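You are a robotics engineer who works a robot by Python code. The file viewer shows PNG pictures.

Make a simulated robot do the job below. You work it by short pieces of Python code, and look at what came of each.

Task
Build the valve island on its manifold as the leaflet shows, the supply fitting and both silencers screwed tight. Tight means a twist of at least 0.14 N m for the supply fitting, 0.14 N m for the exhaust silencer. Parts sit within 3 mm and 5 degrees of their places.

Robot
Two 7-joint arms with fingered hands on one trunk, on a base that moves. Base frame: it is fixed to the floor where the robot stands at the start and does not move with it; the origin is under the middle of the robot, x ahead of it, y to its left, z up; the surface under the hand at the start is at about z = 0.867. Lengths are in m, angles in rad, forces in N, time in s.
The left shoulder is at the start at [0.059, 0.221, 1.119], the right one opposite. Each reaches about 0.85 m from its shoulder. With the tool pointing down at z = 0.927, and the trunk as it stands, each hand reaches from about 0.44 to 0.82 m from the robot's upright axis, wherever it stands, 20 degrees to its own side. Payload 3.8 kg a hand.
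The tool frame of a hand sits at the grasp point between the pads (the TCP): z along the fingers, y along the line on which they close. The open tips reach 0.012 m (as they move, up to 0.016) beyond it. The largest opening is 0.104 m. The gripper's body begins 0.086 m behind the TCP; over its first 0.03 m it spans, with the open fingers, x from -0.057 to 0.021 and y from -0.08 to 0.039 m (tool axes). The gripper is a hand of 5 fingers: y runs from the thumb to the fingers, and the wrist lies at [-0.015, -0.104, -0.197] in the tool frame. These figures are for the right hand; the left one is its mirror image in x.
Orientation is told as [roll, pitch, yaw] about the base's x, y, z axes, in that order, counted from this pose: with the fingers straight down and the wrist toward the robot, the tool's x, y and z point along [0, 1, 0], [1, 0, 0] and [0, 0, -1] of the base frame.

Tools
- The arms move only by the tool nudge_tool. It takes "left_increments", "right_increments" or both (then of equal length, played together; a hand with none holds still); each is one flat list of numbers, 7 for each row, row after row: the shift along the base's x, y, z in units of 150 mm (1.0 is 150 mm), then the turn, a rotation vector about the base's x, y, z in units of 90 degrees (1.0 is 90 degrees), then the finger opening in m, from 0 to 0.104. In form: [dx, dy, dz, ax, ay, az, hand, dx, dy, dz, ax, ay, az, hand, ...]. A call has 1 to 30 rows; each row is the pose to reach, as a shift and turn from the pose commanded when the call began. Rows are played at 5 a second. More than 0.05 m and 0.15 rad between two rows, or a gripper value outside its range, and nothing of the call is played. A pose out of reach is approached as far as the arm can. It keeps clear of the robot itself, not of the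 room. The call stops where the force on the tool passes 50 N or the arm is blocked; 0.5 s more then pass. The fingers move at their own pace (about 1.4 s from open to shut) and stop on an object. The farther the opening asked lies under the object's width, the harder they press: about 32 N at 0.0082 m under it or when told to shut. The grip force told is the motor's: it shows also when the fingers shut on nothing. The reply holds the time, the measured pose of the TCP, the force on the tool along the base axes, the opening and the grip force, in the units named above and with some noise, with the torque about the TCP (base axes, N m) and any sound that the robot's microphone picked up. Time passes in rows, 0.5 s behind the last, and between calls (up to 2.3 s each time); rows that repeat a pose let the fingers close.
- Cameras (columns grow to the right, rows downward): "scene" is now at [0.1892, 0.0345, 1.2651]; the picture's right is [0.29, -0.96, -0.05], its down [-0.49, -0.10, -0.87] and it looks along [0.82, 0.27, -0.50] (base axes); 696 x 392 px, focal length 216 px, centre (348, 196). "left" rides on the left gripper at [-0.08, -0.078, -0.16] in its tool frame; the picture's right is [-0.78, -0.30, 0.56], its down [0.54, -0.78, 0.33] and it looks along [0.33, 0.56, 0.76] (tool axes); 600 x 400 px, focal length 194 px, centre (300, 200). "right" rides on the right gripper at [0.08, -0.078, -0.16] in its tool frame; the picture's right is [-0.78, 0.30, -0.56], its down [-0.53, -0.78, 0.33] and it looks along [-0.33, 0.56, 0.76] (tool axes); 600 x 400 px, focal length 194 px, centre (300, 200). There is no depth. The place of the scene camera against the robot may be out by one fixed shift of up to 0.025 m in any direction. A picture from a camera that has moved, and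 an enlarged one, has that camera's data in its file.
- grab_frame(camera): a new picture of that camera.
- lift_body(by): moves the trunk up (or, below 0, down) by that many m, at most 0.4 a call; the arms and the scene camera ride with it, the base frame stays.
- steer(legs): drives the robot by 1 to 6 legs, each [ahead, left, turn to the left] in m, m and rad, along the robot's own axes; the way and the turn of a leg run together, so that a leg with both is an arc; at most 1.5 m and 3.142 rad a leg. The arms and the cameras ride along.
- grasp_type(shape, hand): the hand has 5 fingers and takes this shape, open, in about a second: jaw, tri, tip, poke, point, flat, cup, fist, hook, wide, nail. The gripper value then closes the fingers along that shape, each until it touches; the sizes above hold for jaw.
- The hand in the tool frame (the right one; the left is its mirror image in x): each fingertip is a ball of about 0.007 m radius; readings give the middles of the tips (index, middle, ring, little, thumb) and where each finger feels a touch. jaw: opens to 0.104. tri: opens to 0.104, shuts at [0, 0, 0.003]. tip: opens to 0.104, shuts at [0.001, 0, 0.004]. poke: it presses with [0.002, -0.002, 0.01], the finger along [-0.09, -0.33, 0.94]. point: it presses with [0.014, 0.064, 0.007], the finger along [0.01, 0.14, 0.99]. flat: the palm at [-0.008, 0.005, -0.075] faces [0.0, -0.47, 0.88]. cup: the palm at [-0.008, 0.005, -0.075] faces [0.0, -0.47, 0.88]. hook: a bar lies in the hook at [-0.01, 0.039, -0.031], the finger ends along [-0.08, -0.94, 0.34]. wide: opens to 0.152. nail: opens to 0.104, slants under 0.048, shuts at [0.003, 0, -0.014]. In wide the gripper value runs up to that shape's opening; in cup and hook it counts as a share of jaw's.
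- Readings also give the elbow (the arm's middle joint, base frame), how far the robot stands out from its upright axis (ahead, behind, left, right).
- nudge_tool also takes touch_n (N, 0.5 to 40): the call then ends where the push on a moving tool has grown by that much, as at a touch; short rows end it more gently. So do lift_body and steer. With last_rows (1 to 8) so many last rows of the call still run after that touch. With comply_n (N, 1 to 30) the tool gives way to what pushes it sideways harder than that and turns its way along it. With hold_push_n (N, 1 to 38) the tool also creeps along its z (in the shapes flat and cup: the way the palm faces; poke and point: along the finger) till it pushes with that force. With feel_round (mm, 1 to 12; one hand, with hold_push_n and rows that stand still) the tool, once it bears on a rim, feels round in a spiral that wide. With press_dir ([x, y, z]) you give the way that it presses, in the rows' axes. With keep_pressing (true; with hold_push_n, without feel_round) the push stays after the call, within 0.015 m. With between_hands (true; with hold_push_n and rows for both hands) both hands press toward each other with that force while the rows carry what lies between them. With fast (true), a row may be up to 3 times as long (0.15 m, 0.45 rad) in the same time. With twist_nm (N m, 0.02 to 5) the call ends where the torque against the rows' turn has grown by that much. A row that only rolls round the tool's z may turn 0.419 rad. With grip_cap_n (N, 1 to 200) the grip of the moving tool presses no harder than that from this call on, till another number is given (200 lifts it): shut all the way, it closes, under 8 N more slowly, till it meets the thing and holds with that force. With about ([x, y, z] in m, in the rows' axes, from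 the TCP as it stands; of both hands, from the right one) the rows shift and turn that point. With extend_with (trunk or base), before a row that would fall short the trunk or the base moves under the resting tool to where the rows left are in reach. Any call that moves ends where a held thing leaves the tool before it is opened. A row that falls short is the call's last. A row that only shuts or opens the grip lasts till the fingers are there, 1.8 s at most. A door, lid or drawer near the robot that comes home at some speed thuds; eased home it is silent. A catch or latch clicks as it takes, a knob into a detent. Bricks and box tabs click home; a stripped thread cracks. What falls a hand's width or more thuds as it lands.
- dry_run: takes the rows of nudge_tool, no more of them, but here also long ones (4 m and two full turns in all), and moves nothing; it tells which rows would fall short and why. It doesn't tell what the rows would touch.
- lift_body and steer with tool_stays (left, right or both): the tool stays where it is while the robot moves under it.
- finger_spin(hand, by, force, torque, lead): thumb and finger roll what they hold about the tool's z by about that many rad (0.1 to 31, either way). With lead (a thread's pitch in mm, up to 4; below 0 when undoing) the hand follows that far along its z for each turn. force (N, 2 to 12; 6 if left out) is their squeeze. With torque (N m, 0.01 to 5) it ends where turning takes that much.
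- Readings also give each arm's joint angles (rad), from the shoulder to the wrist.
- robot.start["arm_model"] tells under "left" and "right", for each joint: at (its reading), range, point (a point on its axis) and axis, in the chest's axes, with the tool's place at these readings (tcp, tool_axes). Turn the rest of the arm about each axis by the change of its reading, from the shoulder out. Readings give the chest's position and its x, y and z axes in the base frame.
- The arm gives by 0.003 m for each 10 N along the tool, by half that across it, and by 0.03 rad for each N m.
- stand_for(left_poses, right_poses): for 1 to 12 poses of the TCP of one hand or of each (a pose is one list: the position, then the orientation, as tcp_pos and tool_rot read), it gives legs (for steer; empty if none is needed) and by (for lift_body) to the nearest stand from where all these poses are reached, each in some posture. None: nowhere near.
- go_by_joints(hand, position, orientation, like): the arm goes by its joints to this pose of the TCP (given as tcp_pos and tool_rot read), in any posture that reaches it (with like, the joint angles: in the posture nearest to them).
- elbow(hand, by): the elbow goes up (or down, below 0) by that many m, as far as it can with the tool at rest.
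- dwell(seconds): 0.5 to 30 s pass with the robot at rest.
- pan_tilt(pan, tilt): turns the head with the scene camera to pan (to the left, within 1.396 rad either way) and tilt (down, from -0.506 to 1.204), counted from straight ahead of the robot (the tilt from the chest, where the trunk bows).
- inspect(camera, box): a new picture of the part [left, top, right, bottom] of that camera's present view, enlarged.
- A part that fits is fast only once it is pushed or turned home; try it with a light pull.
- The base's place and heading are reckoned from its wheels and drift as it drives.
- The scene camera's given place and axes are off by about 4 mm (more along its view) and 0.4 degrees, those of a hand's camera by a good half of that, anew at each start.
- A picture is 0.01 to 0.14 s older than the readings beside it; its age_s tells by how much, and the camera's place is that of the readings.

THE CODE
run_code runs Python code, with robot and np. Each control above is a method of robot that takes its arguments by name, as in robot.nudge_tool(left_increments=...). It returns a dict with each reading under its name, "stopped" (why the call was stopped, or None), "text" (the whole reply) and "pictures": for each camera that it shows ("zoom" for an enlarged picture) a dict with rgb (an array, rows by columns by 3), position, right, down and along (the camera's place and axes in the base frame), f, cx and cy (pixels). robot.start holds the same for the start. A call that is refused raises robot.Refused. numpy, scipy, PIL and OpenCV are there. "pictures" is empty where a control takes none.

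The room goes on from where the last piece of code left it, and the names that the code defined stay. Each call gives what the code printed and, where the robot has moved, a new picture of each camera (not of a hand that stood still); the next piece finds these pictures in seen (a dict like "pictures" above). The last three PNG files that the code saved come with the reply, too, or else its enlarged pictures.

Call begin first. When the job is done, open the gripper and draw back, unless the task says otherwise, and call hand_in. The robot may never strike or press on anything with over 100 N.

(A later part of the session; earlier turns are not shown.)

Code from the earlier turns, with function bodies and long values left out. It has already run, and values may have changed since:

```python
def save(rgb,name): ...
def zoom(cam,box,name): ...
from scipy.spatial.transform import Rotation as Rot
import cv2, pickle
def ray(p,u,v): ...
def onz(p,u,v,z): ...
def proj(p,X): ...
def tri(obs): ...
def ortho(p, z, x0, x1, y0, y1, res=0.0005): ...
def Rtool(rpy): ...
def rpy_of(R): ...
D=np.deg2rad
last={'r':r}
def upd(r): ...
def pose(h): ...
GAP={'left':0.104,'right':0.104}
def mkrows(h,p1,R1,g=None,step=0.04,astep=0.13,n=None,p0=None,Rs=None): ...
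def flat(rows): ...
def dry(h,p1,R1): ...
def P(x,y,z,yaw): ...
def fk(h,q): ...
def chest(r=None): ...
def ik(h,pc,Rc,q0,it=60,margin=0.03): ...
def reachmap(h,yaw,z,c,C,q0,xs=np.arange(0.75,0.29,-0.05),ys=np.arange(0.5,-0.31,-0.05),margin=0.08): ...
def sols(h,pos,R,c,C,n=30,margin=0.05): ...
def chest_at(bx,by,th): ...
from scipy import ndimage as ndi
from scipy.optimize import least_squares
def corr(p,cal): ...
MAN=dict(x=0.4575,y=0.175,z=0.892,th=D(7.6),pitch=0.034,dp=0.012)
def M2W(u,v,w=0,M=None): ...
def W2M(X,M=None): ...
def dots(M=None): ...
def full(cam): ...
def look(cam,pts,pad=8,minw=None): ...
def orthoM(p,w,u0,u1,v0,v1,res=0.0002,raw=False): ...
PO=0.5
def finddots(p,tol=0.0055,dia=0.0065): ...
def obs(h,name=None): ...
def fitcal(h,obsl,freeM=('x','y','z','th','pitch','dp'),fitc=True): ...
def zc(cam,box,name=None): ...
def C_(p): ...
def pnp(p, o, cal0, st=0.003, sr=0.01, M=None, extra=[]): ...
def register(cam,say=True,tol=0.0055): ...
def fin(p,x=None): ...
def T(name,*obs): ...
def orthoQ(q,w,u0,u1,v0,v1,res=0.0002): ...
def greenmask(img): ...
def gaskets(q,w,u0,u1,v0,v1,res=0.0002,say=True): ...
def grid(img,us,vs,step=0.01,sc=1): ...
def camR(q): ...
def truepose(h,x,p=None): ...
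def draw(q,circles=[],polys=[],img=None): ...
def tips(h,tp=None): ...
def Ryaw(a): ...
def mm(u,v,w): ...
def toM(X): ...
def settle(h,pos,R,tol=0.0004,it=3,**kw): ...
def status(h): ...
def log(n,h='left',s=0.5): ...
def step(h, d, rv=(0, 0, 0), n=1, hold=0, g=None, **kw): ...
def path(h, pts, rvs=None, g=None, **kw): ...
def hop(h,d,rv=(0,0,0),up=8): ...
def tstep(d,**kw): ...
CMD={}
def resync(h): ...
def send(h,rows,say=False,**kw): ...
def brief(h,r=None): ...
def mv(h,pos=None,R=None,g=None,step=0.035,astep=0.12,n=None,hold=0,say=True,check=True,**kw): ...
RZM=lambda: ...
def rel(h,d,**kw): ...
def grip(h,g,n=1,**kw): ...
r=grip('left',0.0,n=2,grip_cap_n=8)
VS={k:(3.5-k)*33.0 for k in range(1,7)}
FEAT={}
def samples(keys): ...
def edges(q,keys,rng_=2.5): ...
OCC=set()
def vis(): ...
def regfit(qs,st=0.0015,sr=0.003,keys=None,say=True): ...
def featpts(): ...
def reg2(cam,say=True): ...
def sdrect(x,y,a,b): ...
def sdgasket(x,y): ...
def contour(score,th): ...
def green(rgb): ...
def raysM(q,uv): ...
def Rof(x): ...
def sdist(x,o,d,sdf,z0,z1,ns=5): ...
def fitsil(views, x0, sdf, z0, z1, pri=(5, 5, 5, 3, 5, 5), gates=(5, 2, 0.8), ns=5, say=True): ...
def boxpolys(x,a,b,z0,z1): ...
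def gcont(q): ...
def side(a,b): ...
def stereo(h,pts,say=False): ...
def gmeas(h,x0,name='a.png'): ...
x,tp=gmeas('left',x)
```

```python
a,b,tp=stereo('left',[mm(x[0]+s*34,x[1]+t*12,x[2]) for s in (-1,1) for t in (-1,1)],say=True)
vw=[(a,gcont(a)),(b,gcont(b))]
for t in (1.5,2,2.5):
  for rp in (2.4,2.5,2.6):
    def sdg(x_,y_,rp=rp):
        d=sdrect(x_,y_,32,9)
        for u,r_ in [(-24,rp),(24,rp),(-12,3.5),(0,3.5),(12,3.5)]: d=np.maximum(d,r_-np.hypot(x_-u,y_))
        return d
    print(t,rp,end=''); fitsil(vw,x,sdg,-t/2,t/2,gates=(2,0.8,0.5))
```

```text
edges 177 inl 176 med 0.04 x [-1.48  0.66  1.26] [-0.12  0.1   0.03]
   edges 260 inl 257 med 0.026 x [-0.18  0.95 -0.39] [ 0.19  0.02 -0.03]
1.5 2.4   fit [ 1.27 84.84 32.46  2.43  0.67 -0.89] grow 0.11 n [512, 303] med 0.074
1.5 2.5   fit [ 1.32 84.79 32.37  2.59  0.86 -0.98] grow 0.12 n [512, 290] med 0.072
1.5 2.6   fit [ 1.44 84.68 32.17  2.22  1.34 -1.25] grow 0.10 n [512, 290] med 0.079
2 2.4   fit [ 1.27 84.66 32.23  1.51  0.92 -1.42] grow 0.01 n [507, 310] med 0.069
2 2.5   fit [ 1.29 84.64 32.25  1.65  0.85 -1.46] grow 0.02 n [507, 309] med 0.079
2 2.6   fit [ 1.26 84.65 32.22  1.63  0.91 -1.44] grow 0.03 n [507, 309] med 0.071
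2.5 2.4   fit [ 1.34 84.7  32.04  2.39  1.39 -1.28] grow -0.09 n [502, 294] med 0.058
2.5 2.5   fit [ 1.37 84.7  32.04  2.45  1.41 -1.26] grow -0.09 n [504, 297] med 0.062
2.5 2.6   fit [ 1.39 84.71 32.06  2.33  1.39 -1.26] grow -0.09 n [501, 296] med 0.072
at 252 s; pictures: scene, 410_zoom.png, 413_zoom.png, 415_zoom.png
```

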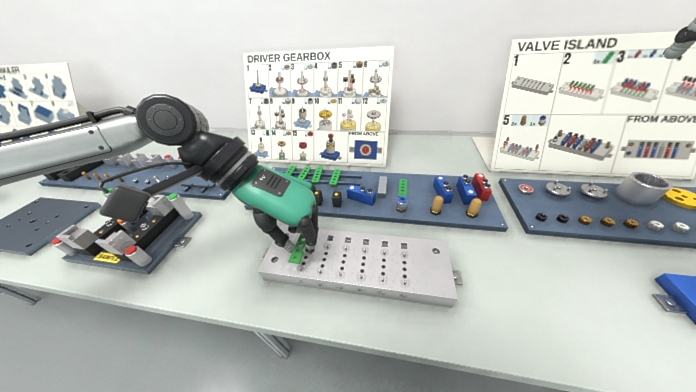

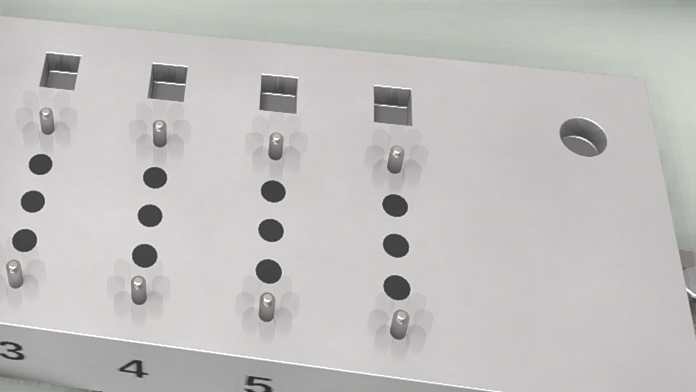

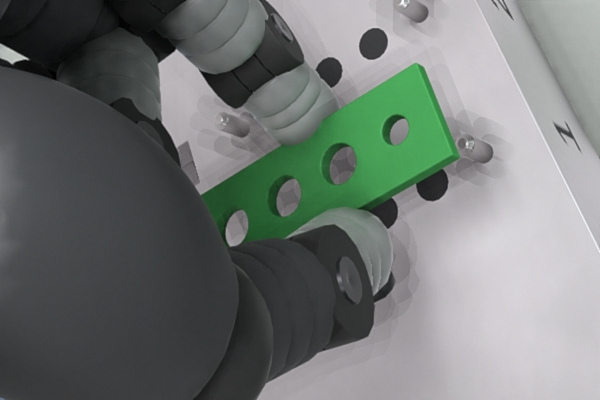

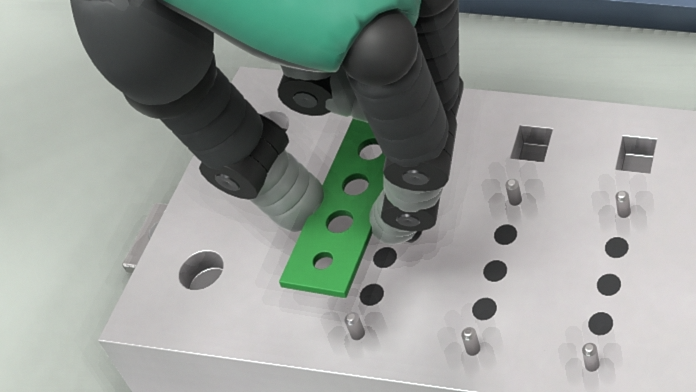

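```python
def overlay(q,x,sdf,z0,z1,hu=38,hv=16,res=0.1):
    R=Rof(x); us=np.arange(hu,-hu,-res); vs=np.arange(hv,-hv,-res); U,V=np.meshgrid(us,vs,indexing='ij')
    Pm=x[:3]+np.stack([U,V,np.full_like(U,(z0+z1)/2)],-1)@R.T
    uv=proj(q,M2W(Pm[...,0]/1000,Pm[...,1]/1000,Pm[...,2]/1000))
    img=cv2.remap(np.asarray(q['rgb']),(uv[...,0]-PO).astype(np.float32),(uv[...,1]-PO).astype(np.float32),cv2.INTER_CUBIC)
    o,d=raysM(q,uv.reshape(-1,2)); sd=sdist(x,o,d,sdf,z0,z1).reshape(U.shape); m=sd<0; e=m^ndi.binary_erosion(m); img[e]=(255,0,255); return img
def gmeas(h,x0,name='a.png',t=2.0):
    a,b,tp=stereo(h,[mm(x0[0]+s*34,x0[1]+t_*12,x0[2]) for s in (-1,1) for t_ in (-1,1)])
    x=fitsil([(a,gcont(a)),(b,gcont(b))],x0,sdgasket,-t/2,t/2,gates=(5,2,1,0.5)); pl=boxpolys(x,32,9,-t/2,t/2)
    save(side(side(overlay(a,x,sdgasket,-t/2,t/2),overlay(b,x,sdgasket,-t/2,t/2)),np.vstack([a['rgb'],b['rgb'][:,48:648]])),name)
    print('   from true tcp',np.round(x[:3]-toM(tp[0]),2),' from read tcp',np.round(x[:3]-toM(pose(h)[0]),2),np.array(last['r'][h+'_fingertips'])[[0,4]].ravel()*1000)
    return x,tp
for i in range(3): x,tp=gmeas('left',x)
```

```text
fit [ 1.27 84.63 32.27  1.64  0.85 -1.45] grow 0.02 n [509, 315] med 0.074
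   from true tcp [ 4.48  1.52 -2.52]  from read tcp [ 6.33  1.35 -3.15] [ -0.8  11.9   4.    0.4 -14.3   3.3]
   fit [ 0.95 85.07 32.04  2.11  1.51  0.45] grow 0.02 n [509, 315] med 0.068
   from true tcp [ 4.15  1.96 -2.74]  from read tcp [ 6.01  1.79 -3.38] [ -0.8  11.9   4.    0.4 -14.3   3.3]
   fit [ 1.32 84.73 32.06  0.86  0.85 -1.72] grow 0.02 n [505, 306] med 0.072
   from true tcp [ 4.53  1.62 -2.73]  from read tcp [ 6.38  1.45 -3.36] [ -0.8  11.9   4.    0.4 -14.3   3.3]
at 265 s; pictures: scene, a.png
```

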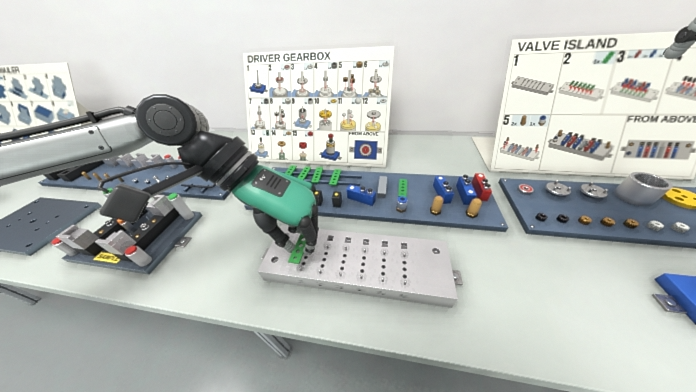

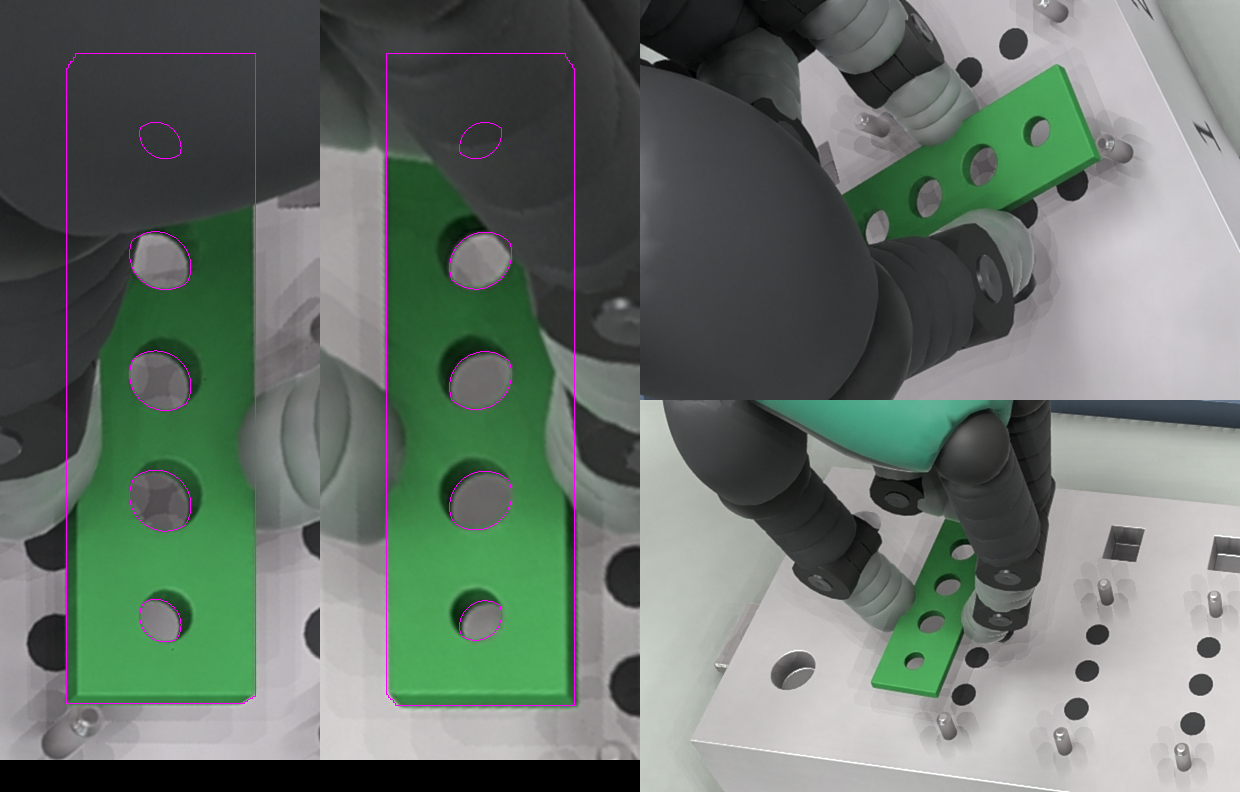

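```python
def align(h,x,goal,rot=(0,1,1),gain=1.0,**kw):
    # move so that the held part (pose x) comes to goal; rot masks roll, pitch, yaw
    k=CMD[h]; pm,Rm=pose(h); goal=np.array(goal,float)
    dv=(goal[3:6]-x[3:6])*np.array(rot)*gain
    dR=Rot.from_rotvec(RZM()@D(dv)).as_matrix()
    arm=mm(*x[:3])-pm
    Rn=dR@Rm if np.abs(dv).max()>0.35 else None
    pn=mm(*goal[:3])-(dR@arm if Rn is not None else arm)
    return mv(h,pn,R=Rn,**kw)
xm=np.array([1.2,84.8,32.15,1.6,1.1,-0.9])
align('left',xm,[0,VS[1],14,0,0,0],step=0.005)
x,tp=gmeas('left',[0,VS[1],14,1,0,0]); x,tp=gmeas('left',x)
print('cmd-meas',toM(CMD['left']['p'])-toM(pose('left')[0]))
```

```text
l t=268 M[-7.8 81.8 18.8] rot[  0.8   0.  -89.1] F[0.1, -1.3, -1.5] gap 11.4 grip 7.8 q[ 2.1  1.5 -1.9  2.3  2.  -1.  -0.7] elb 1.11 | left_touch: [[-0.0013, 0.0076, 0.0042], -, -, -, [-0.0002, -0.0095, 0.0029]]
   fit [-0.75 82.39 15.19  1.11  0.12 -0.67] grow 0.02 n [507, 276] med 0.056
   from true tcp [ 5.43  1.22 -2.48]  from read tcp [ 6.73  0.71 -3.53] [ -0.8  11.9   4.    0.4 -14.3   3.3]
   fit [-1.29 82.11 15.6   1.67  0.13  0.49] grow 0.03 n [513, 283] med 0.077
   from true tcp [ 4.85  0.95 -2.05]  from read tcp [ 6.09  0.45 -3.02] [ -0.8  11.9   4.    0.4 -14.3   3.3]
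cmd-meas [ 0.58 -0.45 -0.89]
at 274 s; pictures: scene, left, a.png
```

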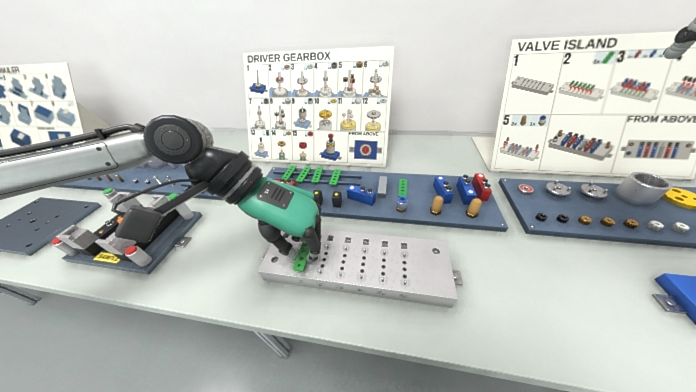

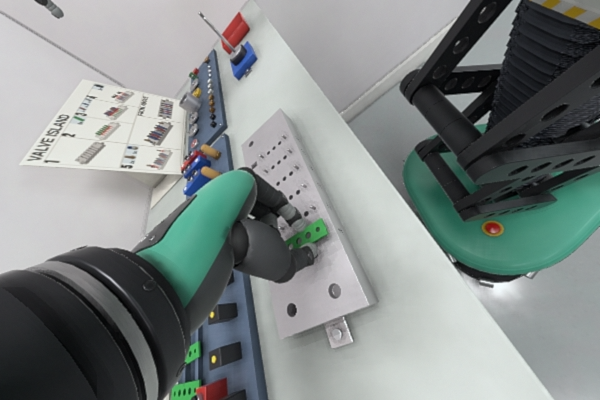

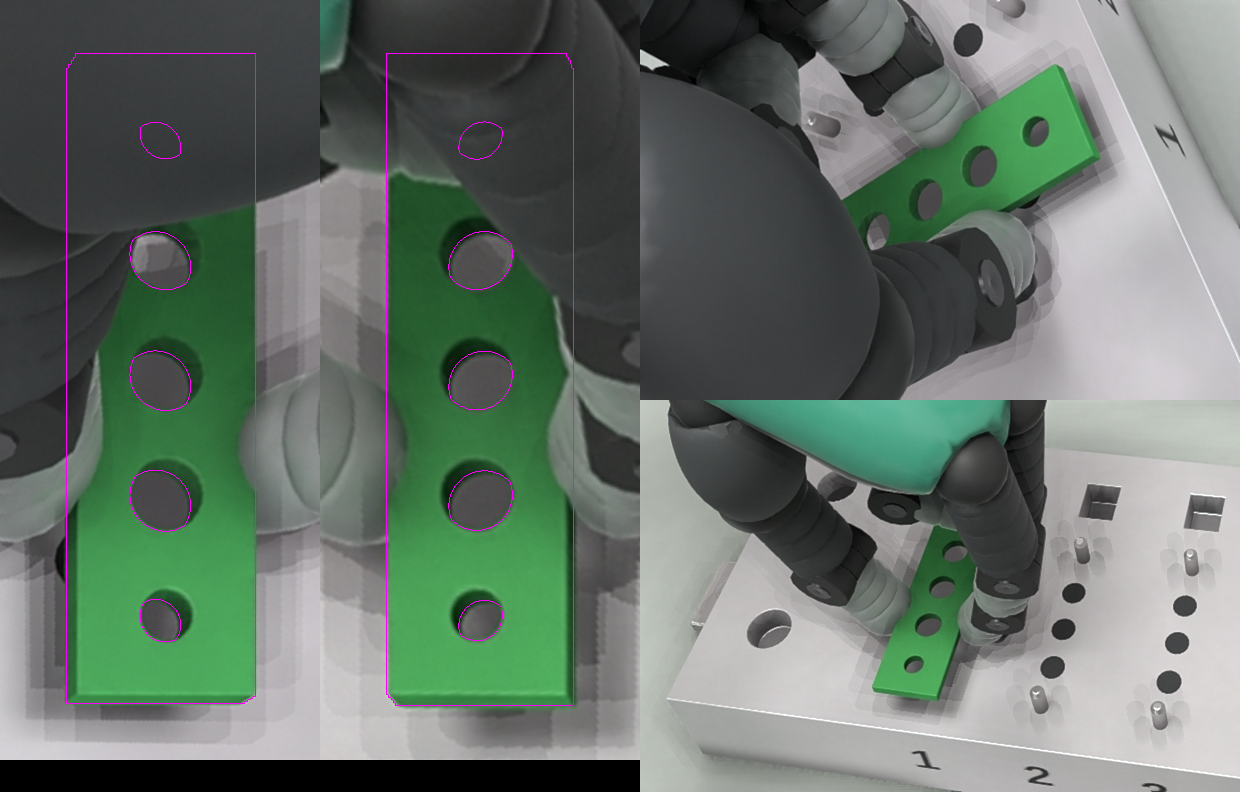

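```python
mv('left',mm(-6.3,81.8,16),n=1)
mv('left',mm(-6.3,81.8,9),step=0.0012,touch_n=3)
x,tp=gmeas('left',[0,VS[1],9,1,0,0])
```

```text
l t=276 M[-7.3 80.  16. ] rot[  0.9   0.  -89.1] F[0.2, -0.3, -0.7] gap 13.4 grip 8.3 q[ 2.   1.5 -1.9  2.3  2.  -1.  -0.7] elb 1.11 | left_touch: [[-0.0009, 0.0087, 0.0037], -, -, -, [-0.0011, -0.0104, 0.004]]
l t=278 M[-7.  79.4 13.5] rot[  0.8   0.  -89.1] F[0.2, 0.2, 1.2] gap 13.9 grip 8.0 q[ 2.   1.5 -1.9  2.3  2.  -1.  -0.7] elb 1.11 STOPPED: stopped in row 6 (left hand): the force on the tool changed by as much as was asked; the commanded pose now lies on the row's line, as far along as the tool got | left_touch: [[-0.0009, 0.0091, 0.0049], -, -, -, [0.0004, -0.0105, 0.0034]]
   fit [-0.79 81.67  9.9   0.89  0.49 -0.14] grow 0.01 n [506, 304] med 0.054
   from true tcp [ 3.67  2.66 -3.54]  from read tcp [ 6.19  2.38 -3.62] [ -1.4  12.4   3.8   0.2 -15.8   3.3]
at 281 s; pictures: scene, left, a.png
```

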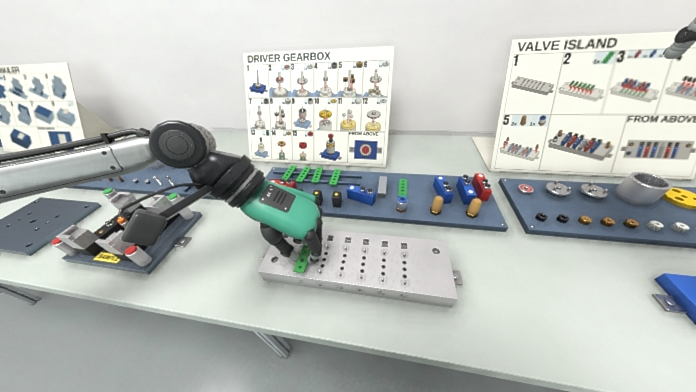

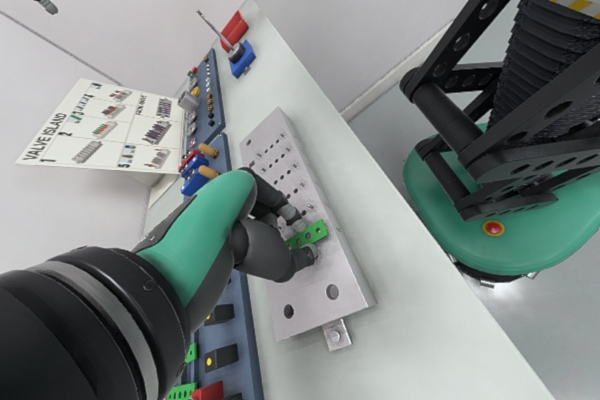

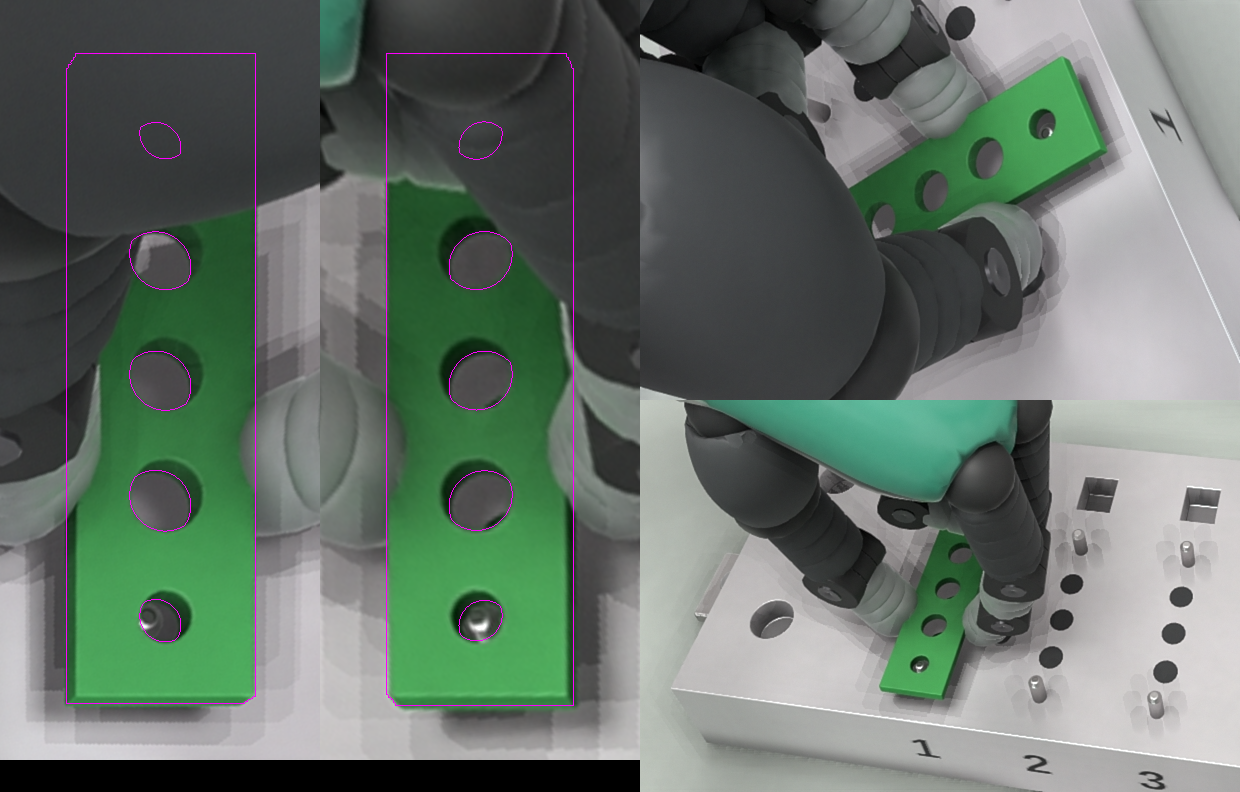

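```python
rel('left',(0.7,2.0,0.3),n=2)
rel('left',(0,0,-4),step=0.001,touch_n=4)
x,tp=gmeas('left',[0,VS[1],9,1,0,0])
```

```text
l t=283 M[-6.2 82.2 12.7] rot[  0.9   0.  -89.1] F[-0.9, -2.1, 0.5] gap 13.0 grip 7.6 q[ 2.   1.5 -1.9  2.3  2.  -1.  -0.7] elb 1.11 | left_touch: [[-0.0013, 0.0087, 0.0038], -, -, -, [-0.0004, -0.0104, 0.0033]]
l t=285 M[-6.  82.4 12.9] rot[  0.9   0.  -89.1] F[-0.3, 0.6, 3.1] gap 11.8 grip 8.1 q[ 2.   1.5 -1.9  2.3  2.  -1.  -0.7] elb 1.11 STOPPED: stopped in row 3 (left hand): the force on the tool changed by as much as was asked; the commanded pose now lies on the row's line, as far along as the tool got | left_touch: [[-0.0008, 0.0101, 0.0059], -, -, -, [-0.0009, -0.0092, 0.0029]]
   fit [ 0.94 83.28 10.24  2.54  0.12 -0.4 ] grow 0.02 n [520, 296] med 0.084
   from true tcp [ 6.47  1.57 -1.79]  from read tcp [ 6.84  1.1  -2.58] [  0.4  13.3   4.1  -0.2 -15.    2.8]
at 287 s; pictures: scene, a.png
```

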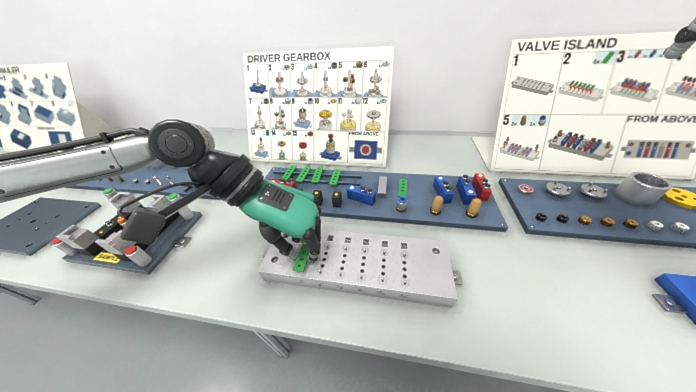

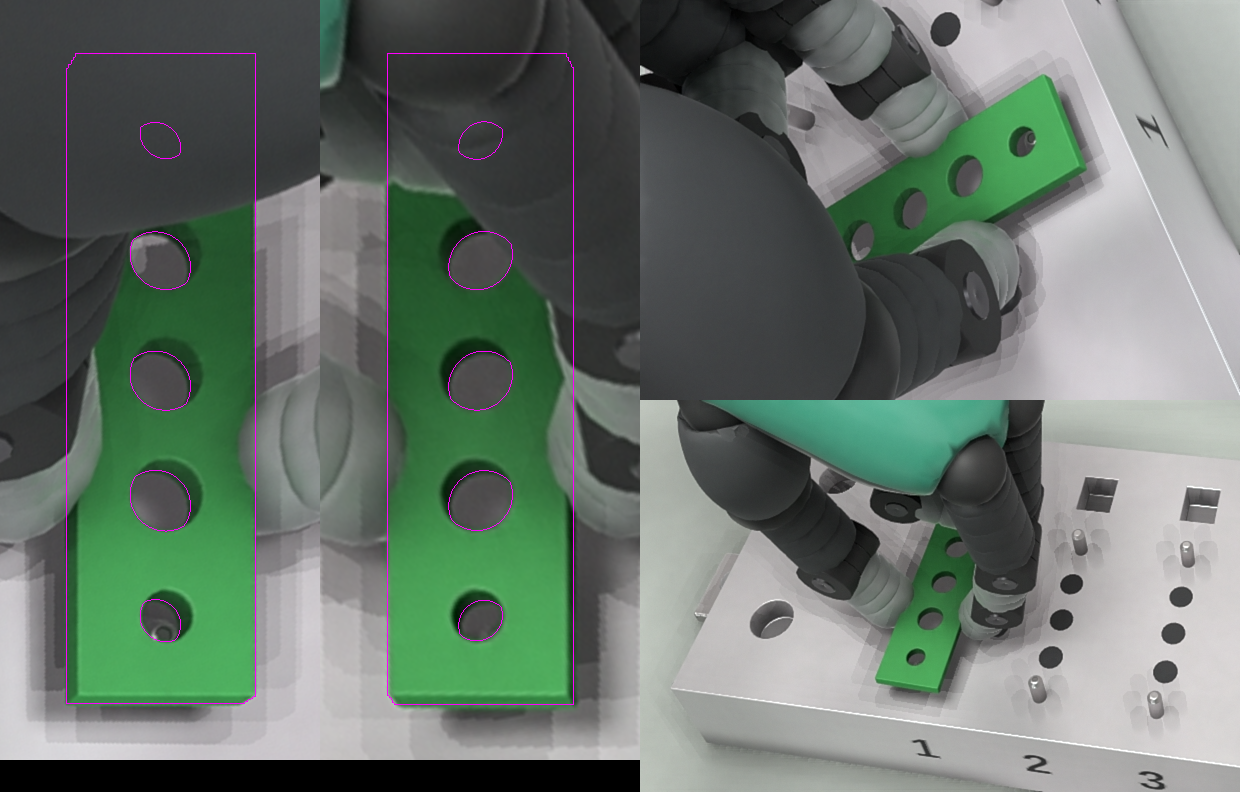

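```python
def holeerr(x,v0):
    R=Rof(x); return [np.round((x[:3]+R@np.array([s*24,0,0]))-[s*24,v0,0],2) for s in (-1,1)]
def centre(h,x,k,tol=0.65,wmax=10.7,it=8):
    for i in range(it):
        e=holeerr(x,VS[k]); m=max(np.hypot(*e_[:2]) for e_ in e); print('  holes',e)
        if m<tol and max(e[0][2],e[1][2])<wmax: return x,True
        d=np.array([-x[0],VS[k]-x[1],0])*0.8; d[2]=np.clip(9.9-x[2],-1.5,0.3)
        path_=[d+[0,0,1.5],d]
        send(h,[list(RZM()@p_/150)+[0,0,0,GAP[h]] for p_ in path_],touch_n=5)
        x,tp=gmeas(h,x)
    return x,False
x,ok=centre('left',x,1); print(ok); brief('left')
```

```text
holes [array([ 0.94,  0.95, 10.29]), array([ 0.94,  0.61, 10.19])]
   fit [ 0.23 83.25 10.13  2.36  0.44 -0.46] grow 0.01 n [517, 274] med 0.058
   from true tcp [ 6.04  2.24 -2.31]  from read tcp [ 6.77  1.29 -2.49] [ -1.8  13.4   3.2  -0.2 -15.    2.8]
  holes [array([ 0.23,  0.94, 10.31]), array([0.23, 0.55, 9.94])]
   fit [-0.86 83.04 10.12  1.37  0.14 -0.76] grow -0.01 n [514, 290] med 0.058
   from true tcp [ 7.03  1.52 -2.1 ]  from read tcp [ 7.61  1.24 -3.1 ] [ -1.8  13.4   3.2  -0.3 -15.7   3.5]
  holes [array([-0.85,  0.86, 10.18]), array([-0.86,  0.22, 10.07])]
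   fit [-0.99 82.98 10.16  2.59  0.54  0.13] grow -0.02 n [508, 295] med 0.062
   from true tcp [ 6.89  1.56 -2.03]  from read tcp [ 7.39  1.29 -3.06] [ -1.8  13.4   3.2  -0.8 -14.9   2.8]
  holes [array([-0.99,  0.42, 10.39]), array([-0.99,  0.53,  9.93])]
   fit [-0.91 82.97 10.08  1.89  0.07  0.15] grow 0.02 n [510, 279] med 0.070
   from true tcp [ 6.71  1.64 -1.99]  from read tcp [ 7.29  1.4  -3.04] [ -1.8  13.4   3.2  -0.8 -14.9   2.8]
  holes [array([-0.91,  0.41, 10.11]), array([-0.91,  0.53, 10.05])]
   fit [ 0.57 82.39  9.84  1.32  0.4   0.11] grow 0.00 n [514, 293] med 0.055
   from true tcp [ 5.44  1.49 -3.25]  from read tcp [ 6.53  1.41 -4.48] [ -0.8  12.9   4.5  -1.1 -16.1   3.4]
  holes [array([ 0.57, -0.15, 10.01]), array([ 0.57, -0.06,  9.67])]
True
l t=310 M[-6.  81.  14.3] rot[  0.9   0.  -89.1] F[0.22, 0.31, 2.09] gap 13.2 grip 7.8 q[ 2.   1.5 -1.9  2.3  2.  -1.  -0.7] elb 1.11 | left_touch: [[-0.0012, 0.0096, 0.0063], -, -, -, [-0.0014, -0.01, 0.0029]]
at 312 s; pictures: scene, a.png
```

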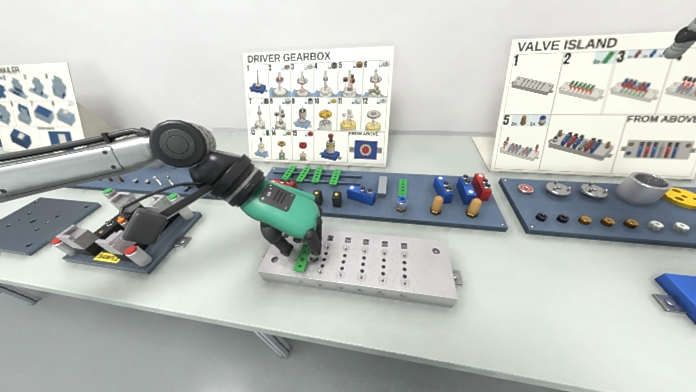

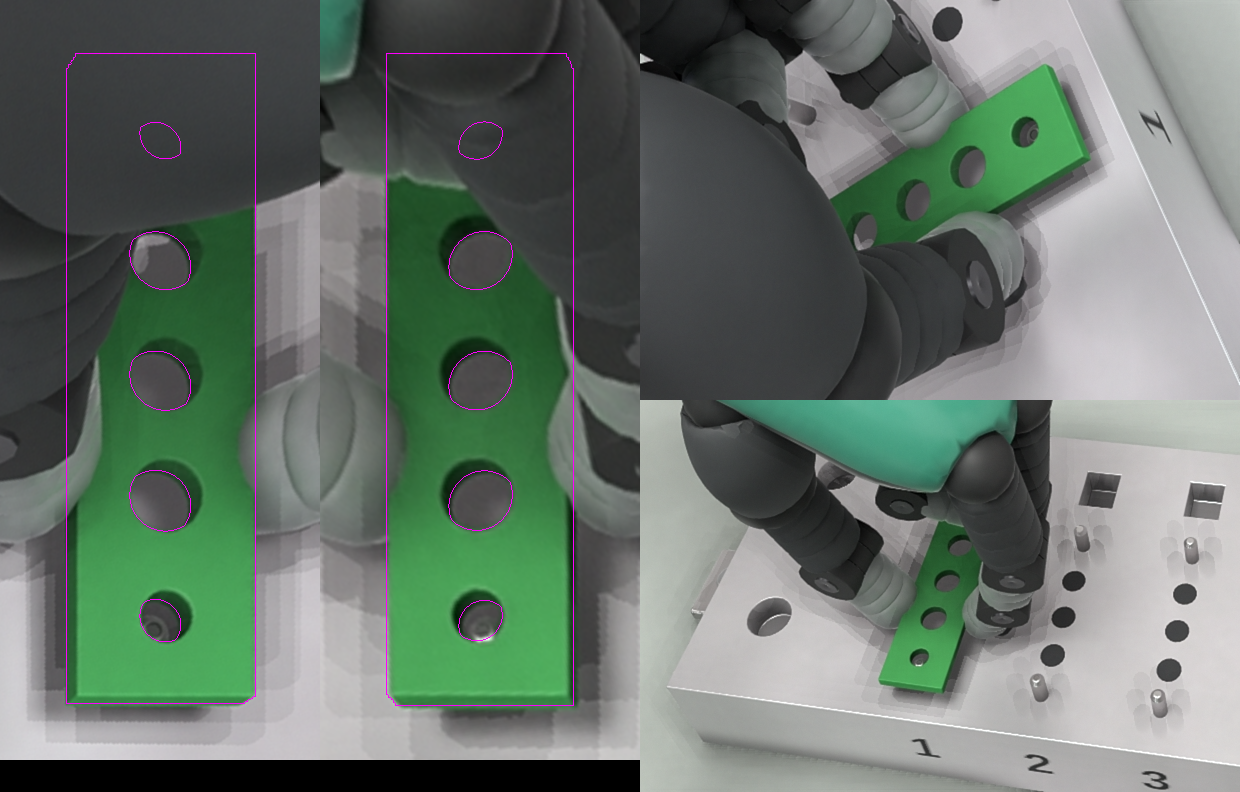

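```python
grip('left',0.024,n=2)
x,tp=gmeas('left',[0,VS[1],1,0,0,0])
```

```text
l t=316 M[-6.1 80.9 14.4] rot[  0.9  -0.1 -89.1] F[-0.01, 0.06, 1.98] gap 25.4 grip 0.0 q[ 2.   1.5 -1.9  2.3  2.  -1.  -0.7] elb 1.11 | left_touch: [[-0.0021, 0.0205, 0.0139], -, -, -, -]
   fit [ 0.04 82.4   2.7   0.62 -1.17 -0.48] grow -0.14 n [517, 353] med 0.093
   from true tcp [  5.03   1.75 -10.34]  from read tcp [  6.13   1.71 -11.42] [  0.4  18.6   3.5  -0.4 -20.3   2. ]
at 318 s; pictures: scene, left, a.png
```

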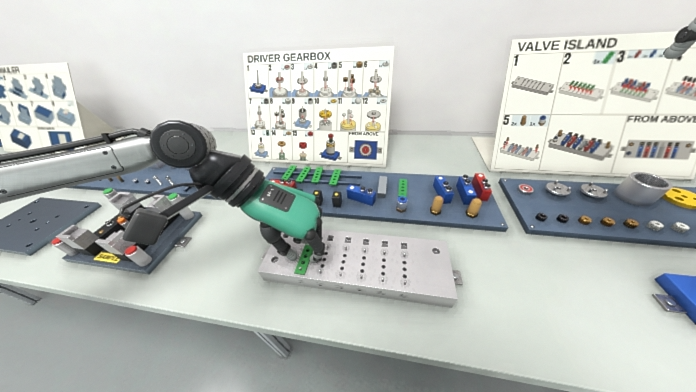

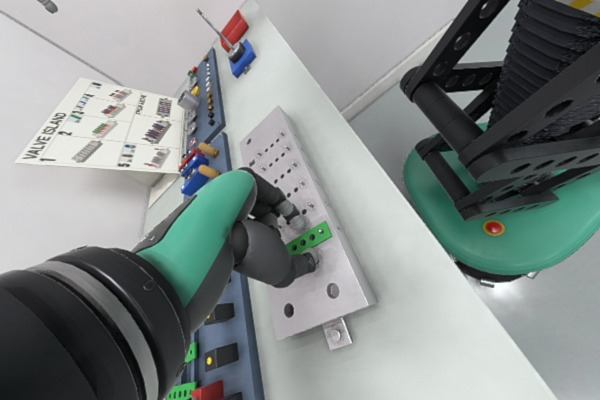

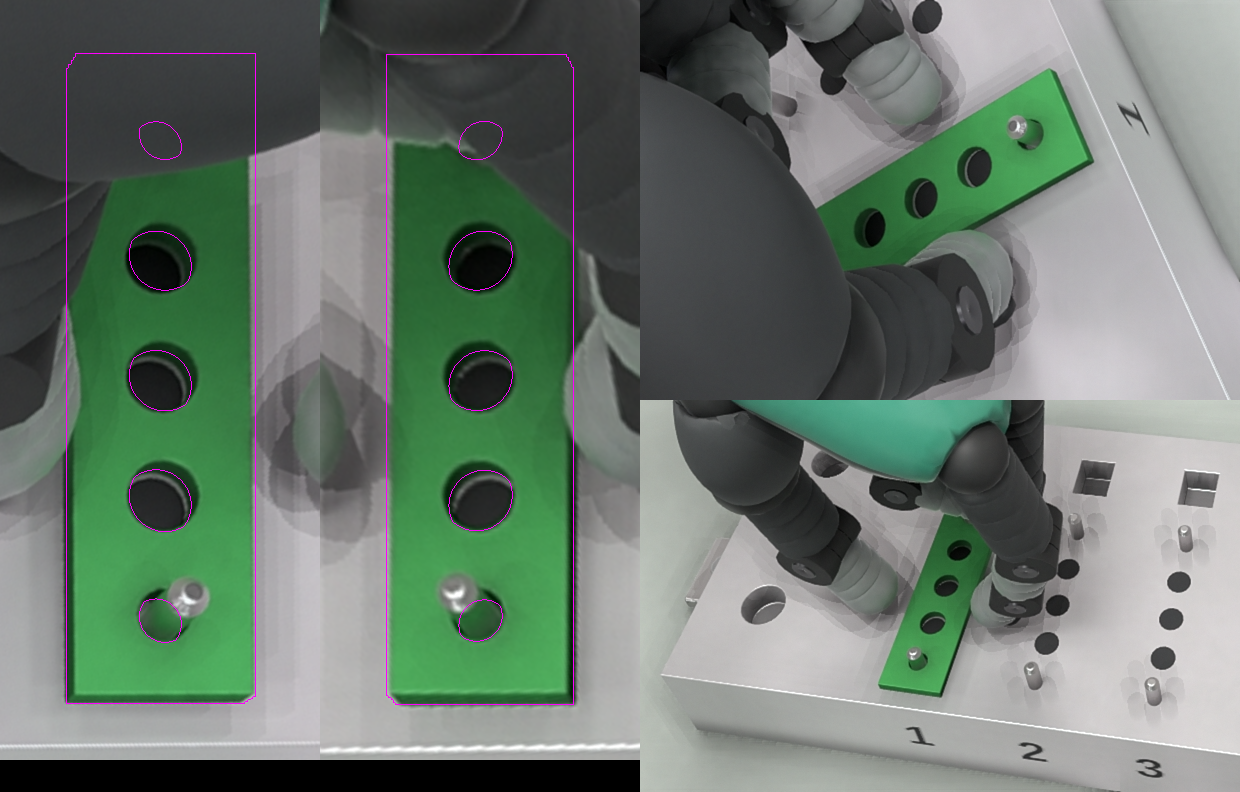

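```python
rel('left',(0,0,30),step=0.01,say=False)
OCC|={'d1%d'%j for j in range(3)}
mv('left',mm(70,85,70))
def sreg():
    xs=reg2('scene',say=False); return xs
xs=sreg(); q1=fin(look('scene',[mm(0,VS[1],0)]),xs); 
def gfit1(q,x0,pri=(5,5,0.01,0.01,0.01,5),gates=(4,2,1,0.5)): return fitsil([(q,gcont(q))],x0,sdgasket,-1,1,pri=pri,gates=gates)
gfit1(q1,[0,VS[1],1,0,0,0]); save(q1['rgb'],'b.png')
GS={4:[241.8,84.5,-9,0,0,0.1],3:[247,134,-9,0,0,4.1],2:[246.4,171,-9,0,0,-3.6],1:[249.7,213.4,-9,0,0,-2.7]}
def ghover(n):
    g=GS[n]; u=241.5; v=g[1]+(u-g[0])*np.tan(D(g[5]))
    Rg=Ryaw(-90+g[5]); mv('left',mm(u,v-0.8,60),R=Rg,g=0.026,say=False); mv('left',mm(u,v-0.8,14),step=0.012)
    upd(robot.dwell(seconds=0.5))
    xl=reg2('left'); xs=sreg(); tp=truepose('left',xl); pts=[mm(g[0]+s*34,g[1]+t_*12,-9) for s in (-1,1) for t_ in (-1,1)]
    a=fin(look('left',pts,pad=4),xl); b=fin(look('scene',pts,pad=4),xs)
    x=fitsil([(a,gcont(a)),(b,gcont(b))],g,sdgasket,-1,1,pri=(5,5,2,0.3,0.3,5),gates=(4,2,1,0.5))
    save(side(side(overlay(a,x,sdgasket,-1,1),overlay(b,x,sdgasket,-1,1)),np.vstack([a['rgb'],b['rgb'][:,48:648]])),'a.png')
    bias=tp[0]-pose('left')[0]; print('   bias',np.round(bias*1000,2)); return x,bias
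xg,bias=ghover(4)
```

```text
l t=322 M[69.2 84.4 68.2] rot[  0.8   0.  -89.2] F[0.0, 0.7, 0.5] gap 24.5 grip 0.0 q[ 2.   1.3 -1.7  2.   2.1 -1.2 -0.8] elb 1.13
   fit [ 1.25 82.85  1.   -0.   -0.   -0.35] grow -0.21 n [484] med 0.023
l t=326 M[242.8  83.8  14.3] rot[ -0.1  -0.2 -89.8] F[0.3, -0.1, -0.3] gap 25.7 grip 0.0 q[ 1.8  0.8 -1.7  1.1  2.3 -1.2 -1.2] elb 1.13
   edges 244 inl 240 med 0.075 x [-1.17 -1.34  1.21] [-0.23 -0.08 -0.01]
   fit [240.61  83.93  -7.27   0.37  -0.02  -0.  ] grow 0.03 n [703, 166] med 0.031
   bias [ 1.34 -1.28  0.19]
at 329 s; pictures: scene, left, b.png, a.png
```

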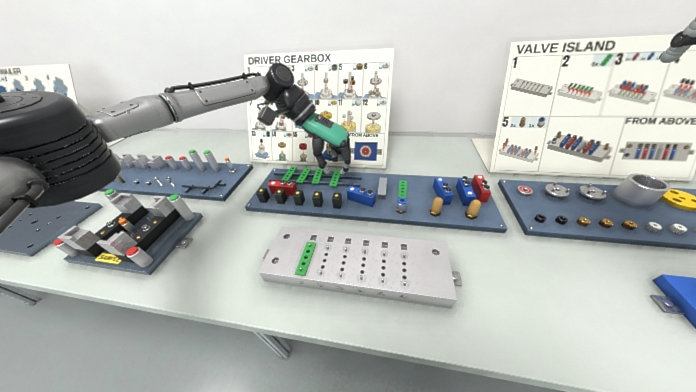

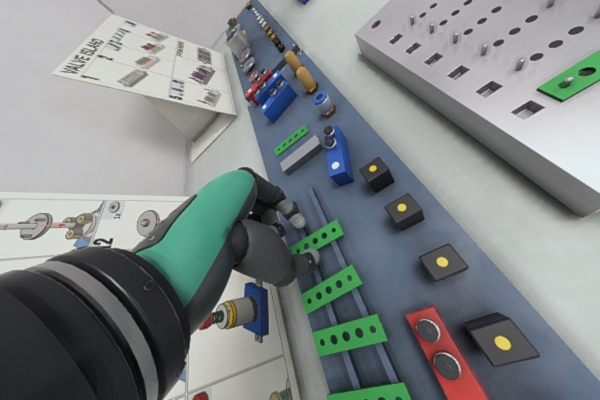

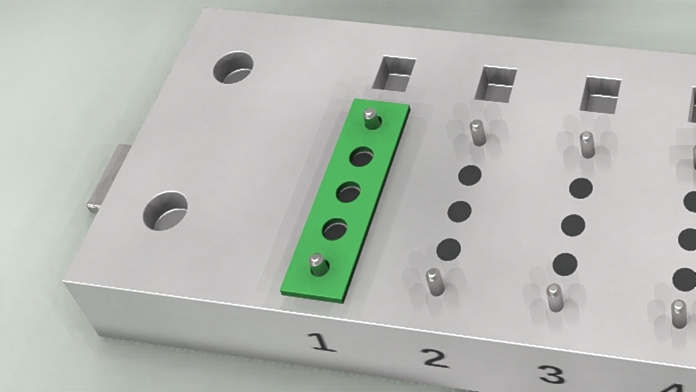

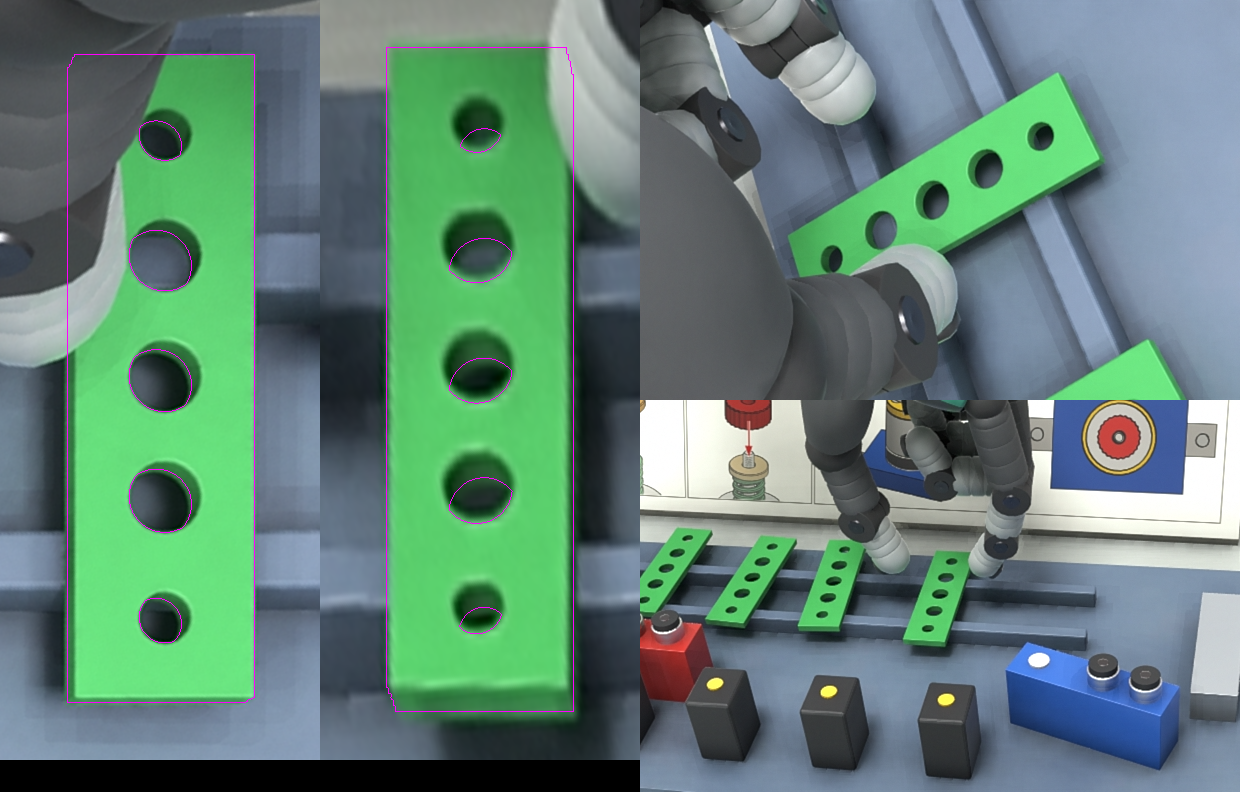

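```python
def land(h,target,tol=(1.2,1.0,0.6),it=6,up=2.0,**kw):
    # repeat short moves till the measured pose is near the target
    for i in range(it):
        e=toM(pose(h)[0])-toM(target)
        if (np.abs(e)<np.array(tol)).all(): break
        k=CMD[h]; d=target-k['p']
        send(h,[list((d+[0,0,up/1000])/0.15)+[0,0,0,GAP[h]],list(d/0.15)+[0,0,0,GAP[h]]],**kw)
    e=toM(pose(h)[0])-toM(target); print('   land',i,np.round(e,1)); return e
def gpick(xg,bias,zt=5.0):
    u=float(np.clip(xg[0],239,242.5)); v=xg[1]+(u-xg[0])*np.tan(D(xg[5]))
    tgt=mm(u,v-0.8,xg[2]+zt)-bias
    mv('left',tgt,step=0.004,touch_n=4); land('left',tgt,touch_n=4)
    r=grip('left',0.0,n=2,grip_cap_n=8)
    rel('left',(0,0,20),step=0.005)
    return xg[0]-u
def gcarry(k,du):
    rel('left',(0,0,45),step=0.015,say=False)
    mv('left',mm(60,VS[k],70),R=Ryaw(-89.5),say=False)
    mv('left',mm(-du-1,VS[k]-0.7,24),step=0.02)
    x,tp=gmeas('left',[0,VS[k],19,0,0,0]); x2,tp=gmeas('left',x)
    return (x+x2)/2
du=gpick(xg,bias)
x=gcarry(2,du)
```

```text
l t=332 M[239.6  84.6  -1.2] rot[ -0.1  -0.2 -89.8] F[0.7, 0.6, -0.5] gap 25.7 grip 0.0 q[ 1.8  0.8 -1.7  1.2  2.3 -1.2 -1.2] elb 1.12
   land 5 [-0.1 -1.   1.1]
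l t=339 M[238.   84.7  -0.8] rot[  0.1  -0.2 -89.8] F[-0.08, 0.12, 0.57] gap 15.8 grip 4.7 q[ 1.8  0.8 -1.7  1.2  2.3 -1.2 -1.2] elb 1.11 | left_touch: [[0.0001, 0.0083, 0.0048], -, -, -, [-0.0015, -0.0088, 0.0053]]
l t=341 M[238.3  85.8  16.5] rot[ -0.1  -0.2 -89.8] F[0.2, 0.5, -0.2] gap 9.1 grip 8.4 q[ 1.9  0.8 -1.8  1.2  2.3 -1.2 -1.2] elb 1.12 | left_touch: [[-0.0009, 0.004, 0.0051], -, -, -, [0.0039, -0.0123, 0.0111]]
l t=345 M[-1.6 46.  25.1] rot[  0.3  -0.3 -89.7] F[0.2, 0.3, -0.3] gap 7.5 grip 8.2 q[ 2.   1.4 -1.8  2.3  2.  -1.  -0.6] elb 1.12 | left_touch: [[-0.0013, 0.0052, 0.0045], -, -, -, [0.0033, -0.0111, 0.0118]]
   fit [  0.57  50.15  15.68 -20.99  -9.79  -3.91] grow 0.03 n [458, 279] med 0.044
   from true tcp [ 1.96  4.24 -9.49]  from read tcp [ 2.38  3.97 -9.44] [ -2.    9.6   2.8  -1.4 -10.6   2.7]
   fit [  0.32  50.33  16.14 -22.7   -9.05  -4.21] grow -0.00 n [463, 270] med 0.044
   from true tcp [ 1.73  4.44 -9.07]  from read tcp [ 2.13  4.15 -9.08] [ -2.    9.6   2.8  -1.4 -10.6   2.7]
at 351 s; pictures: scene, left, a.png
```

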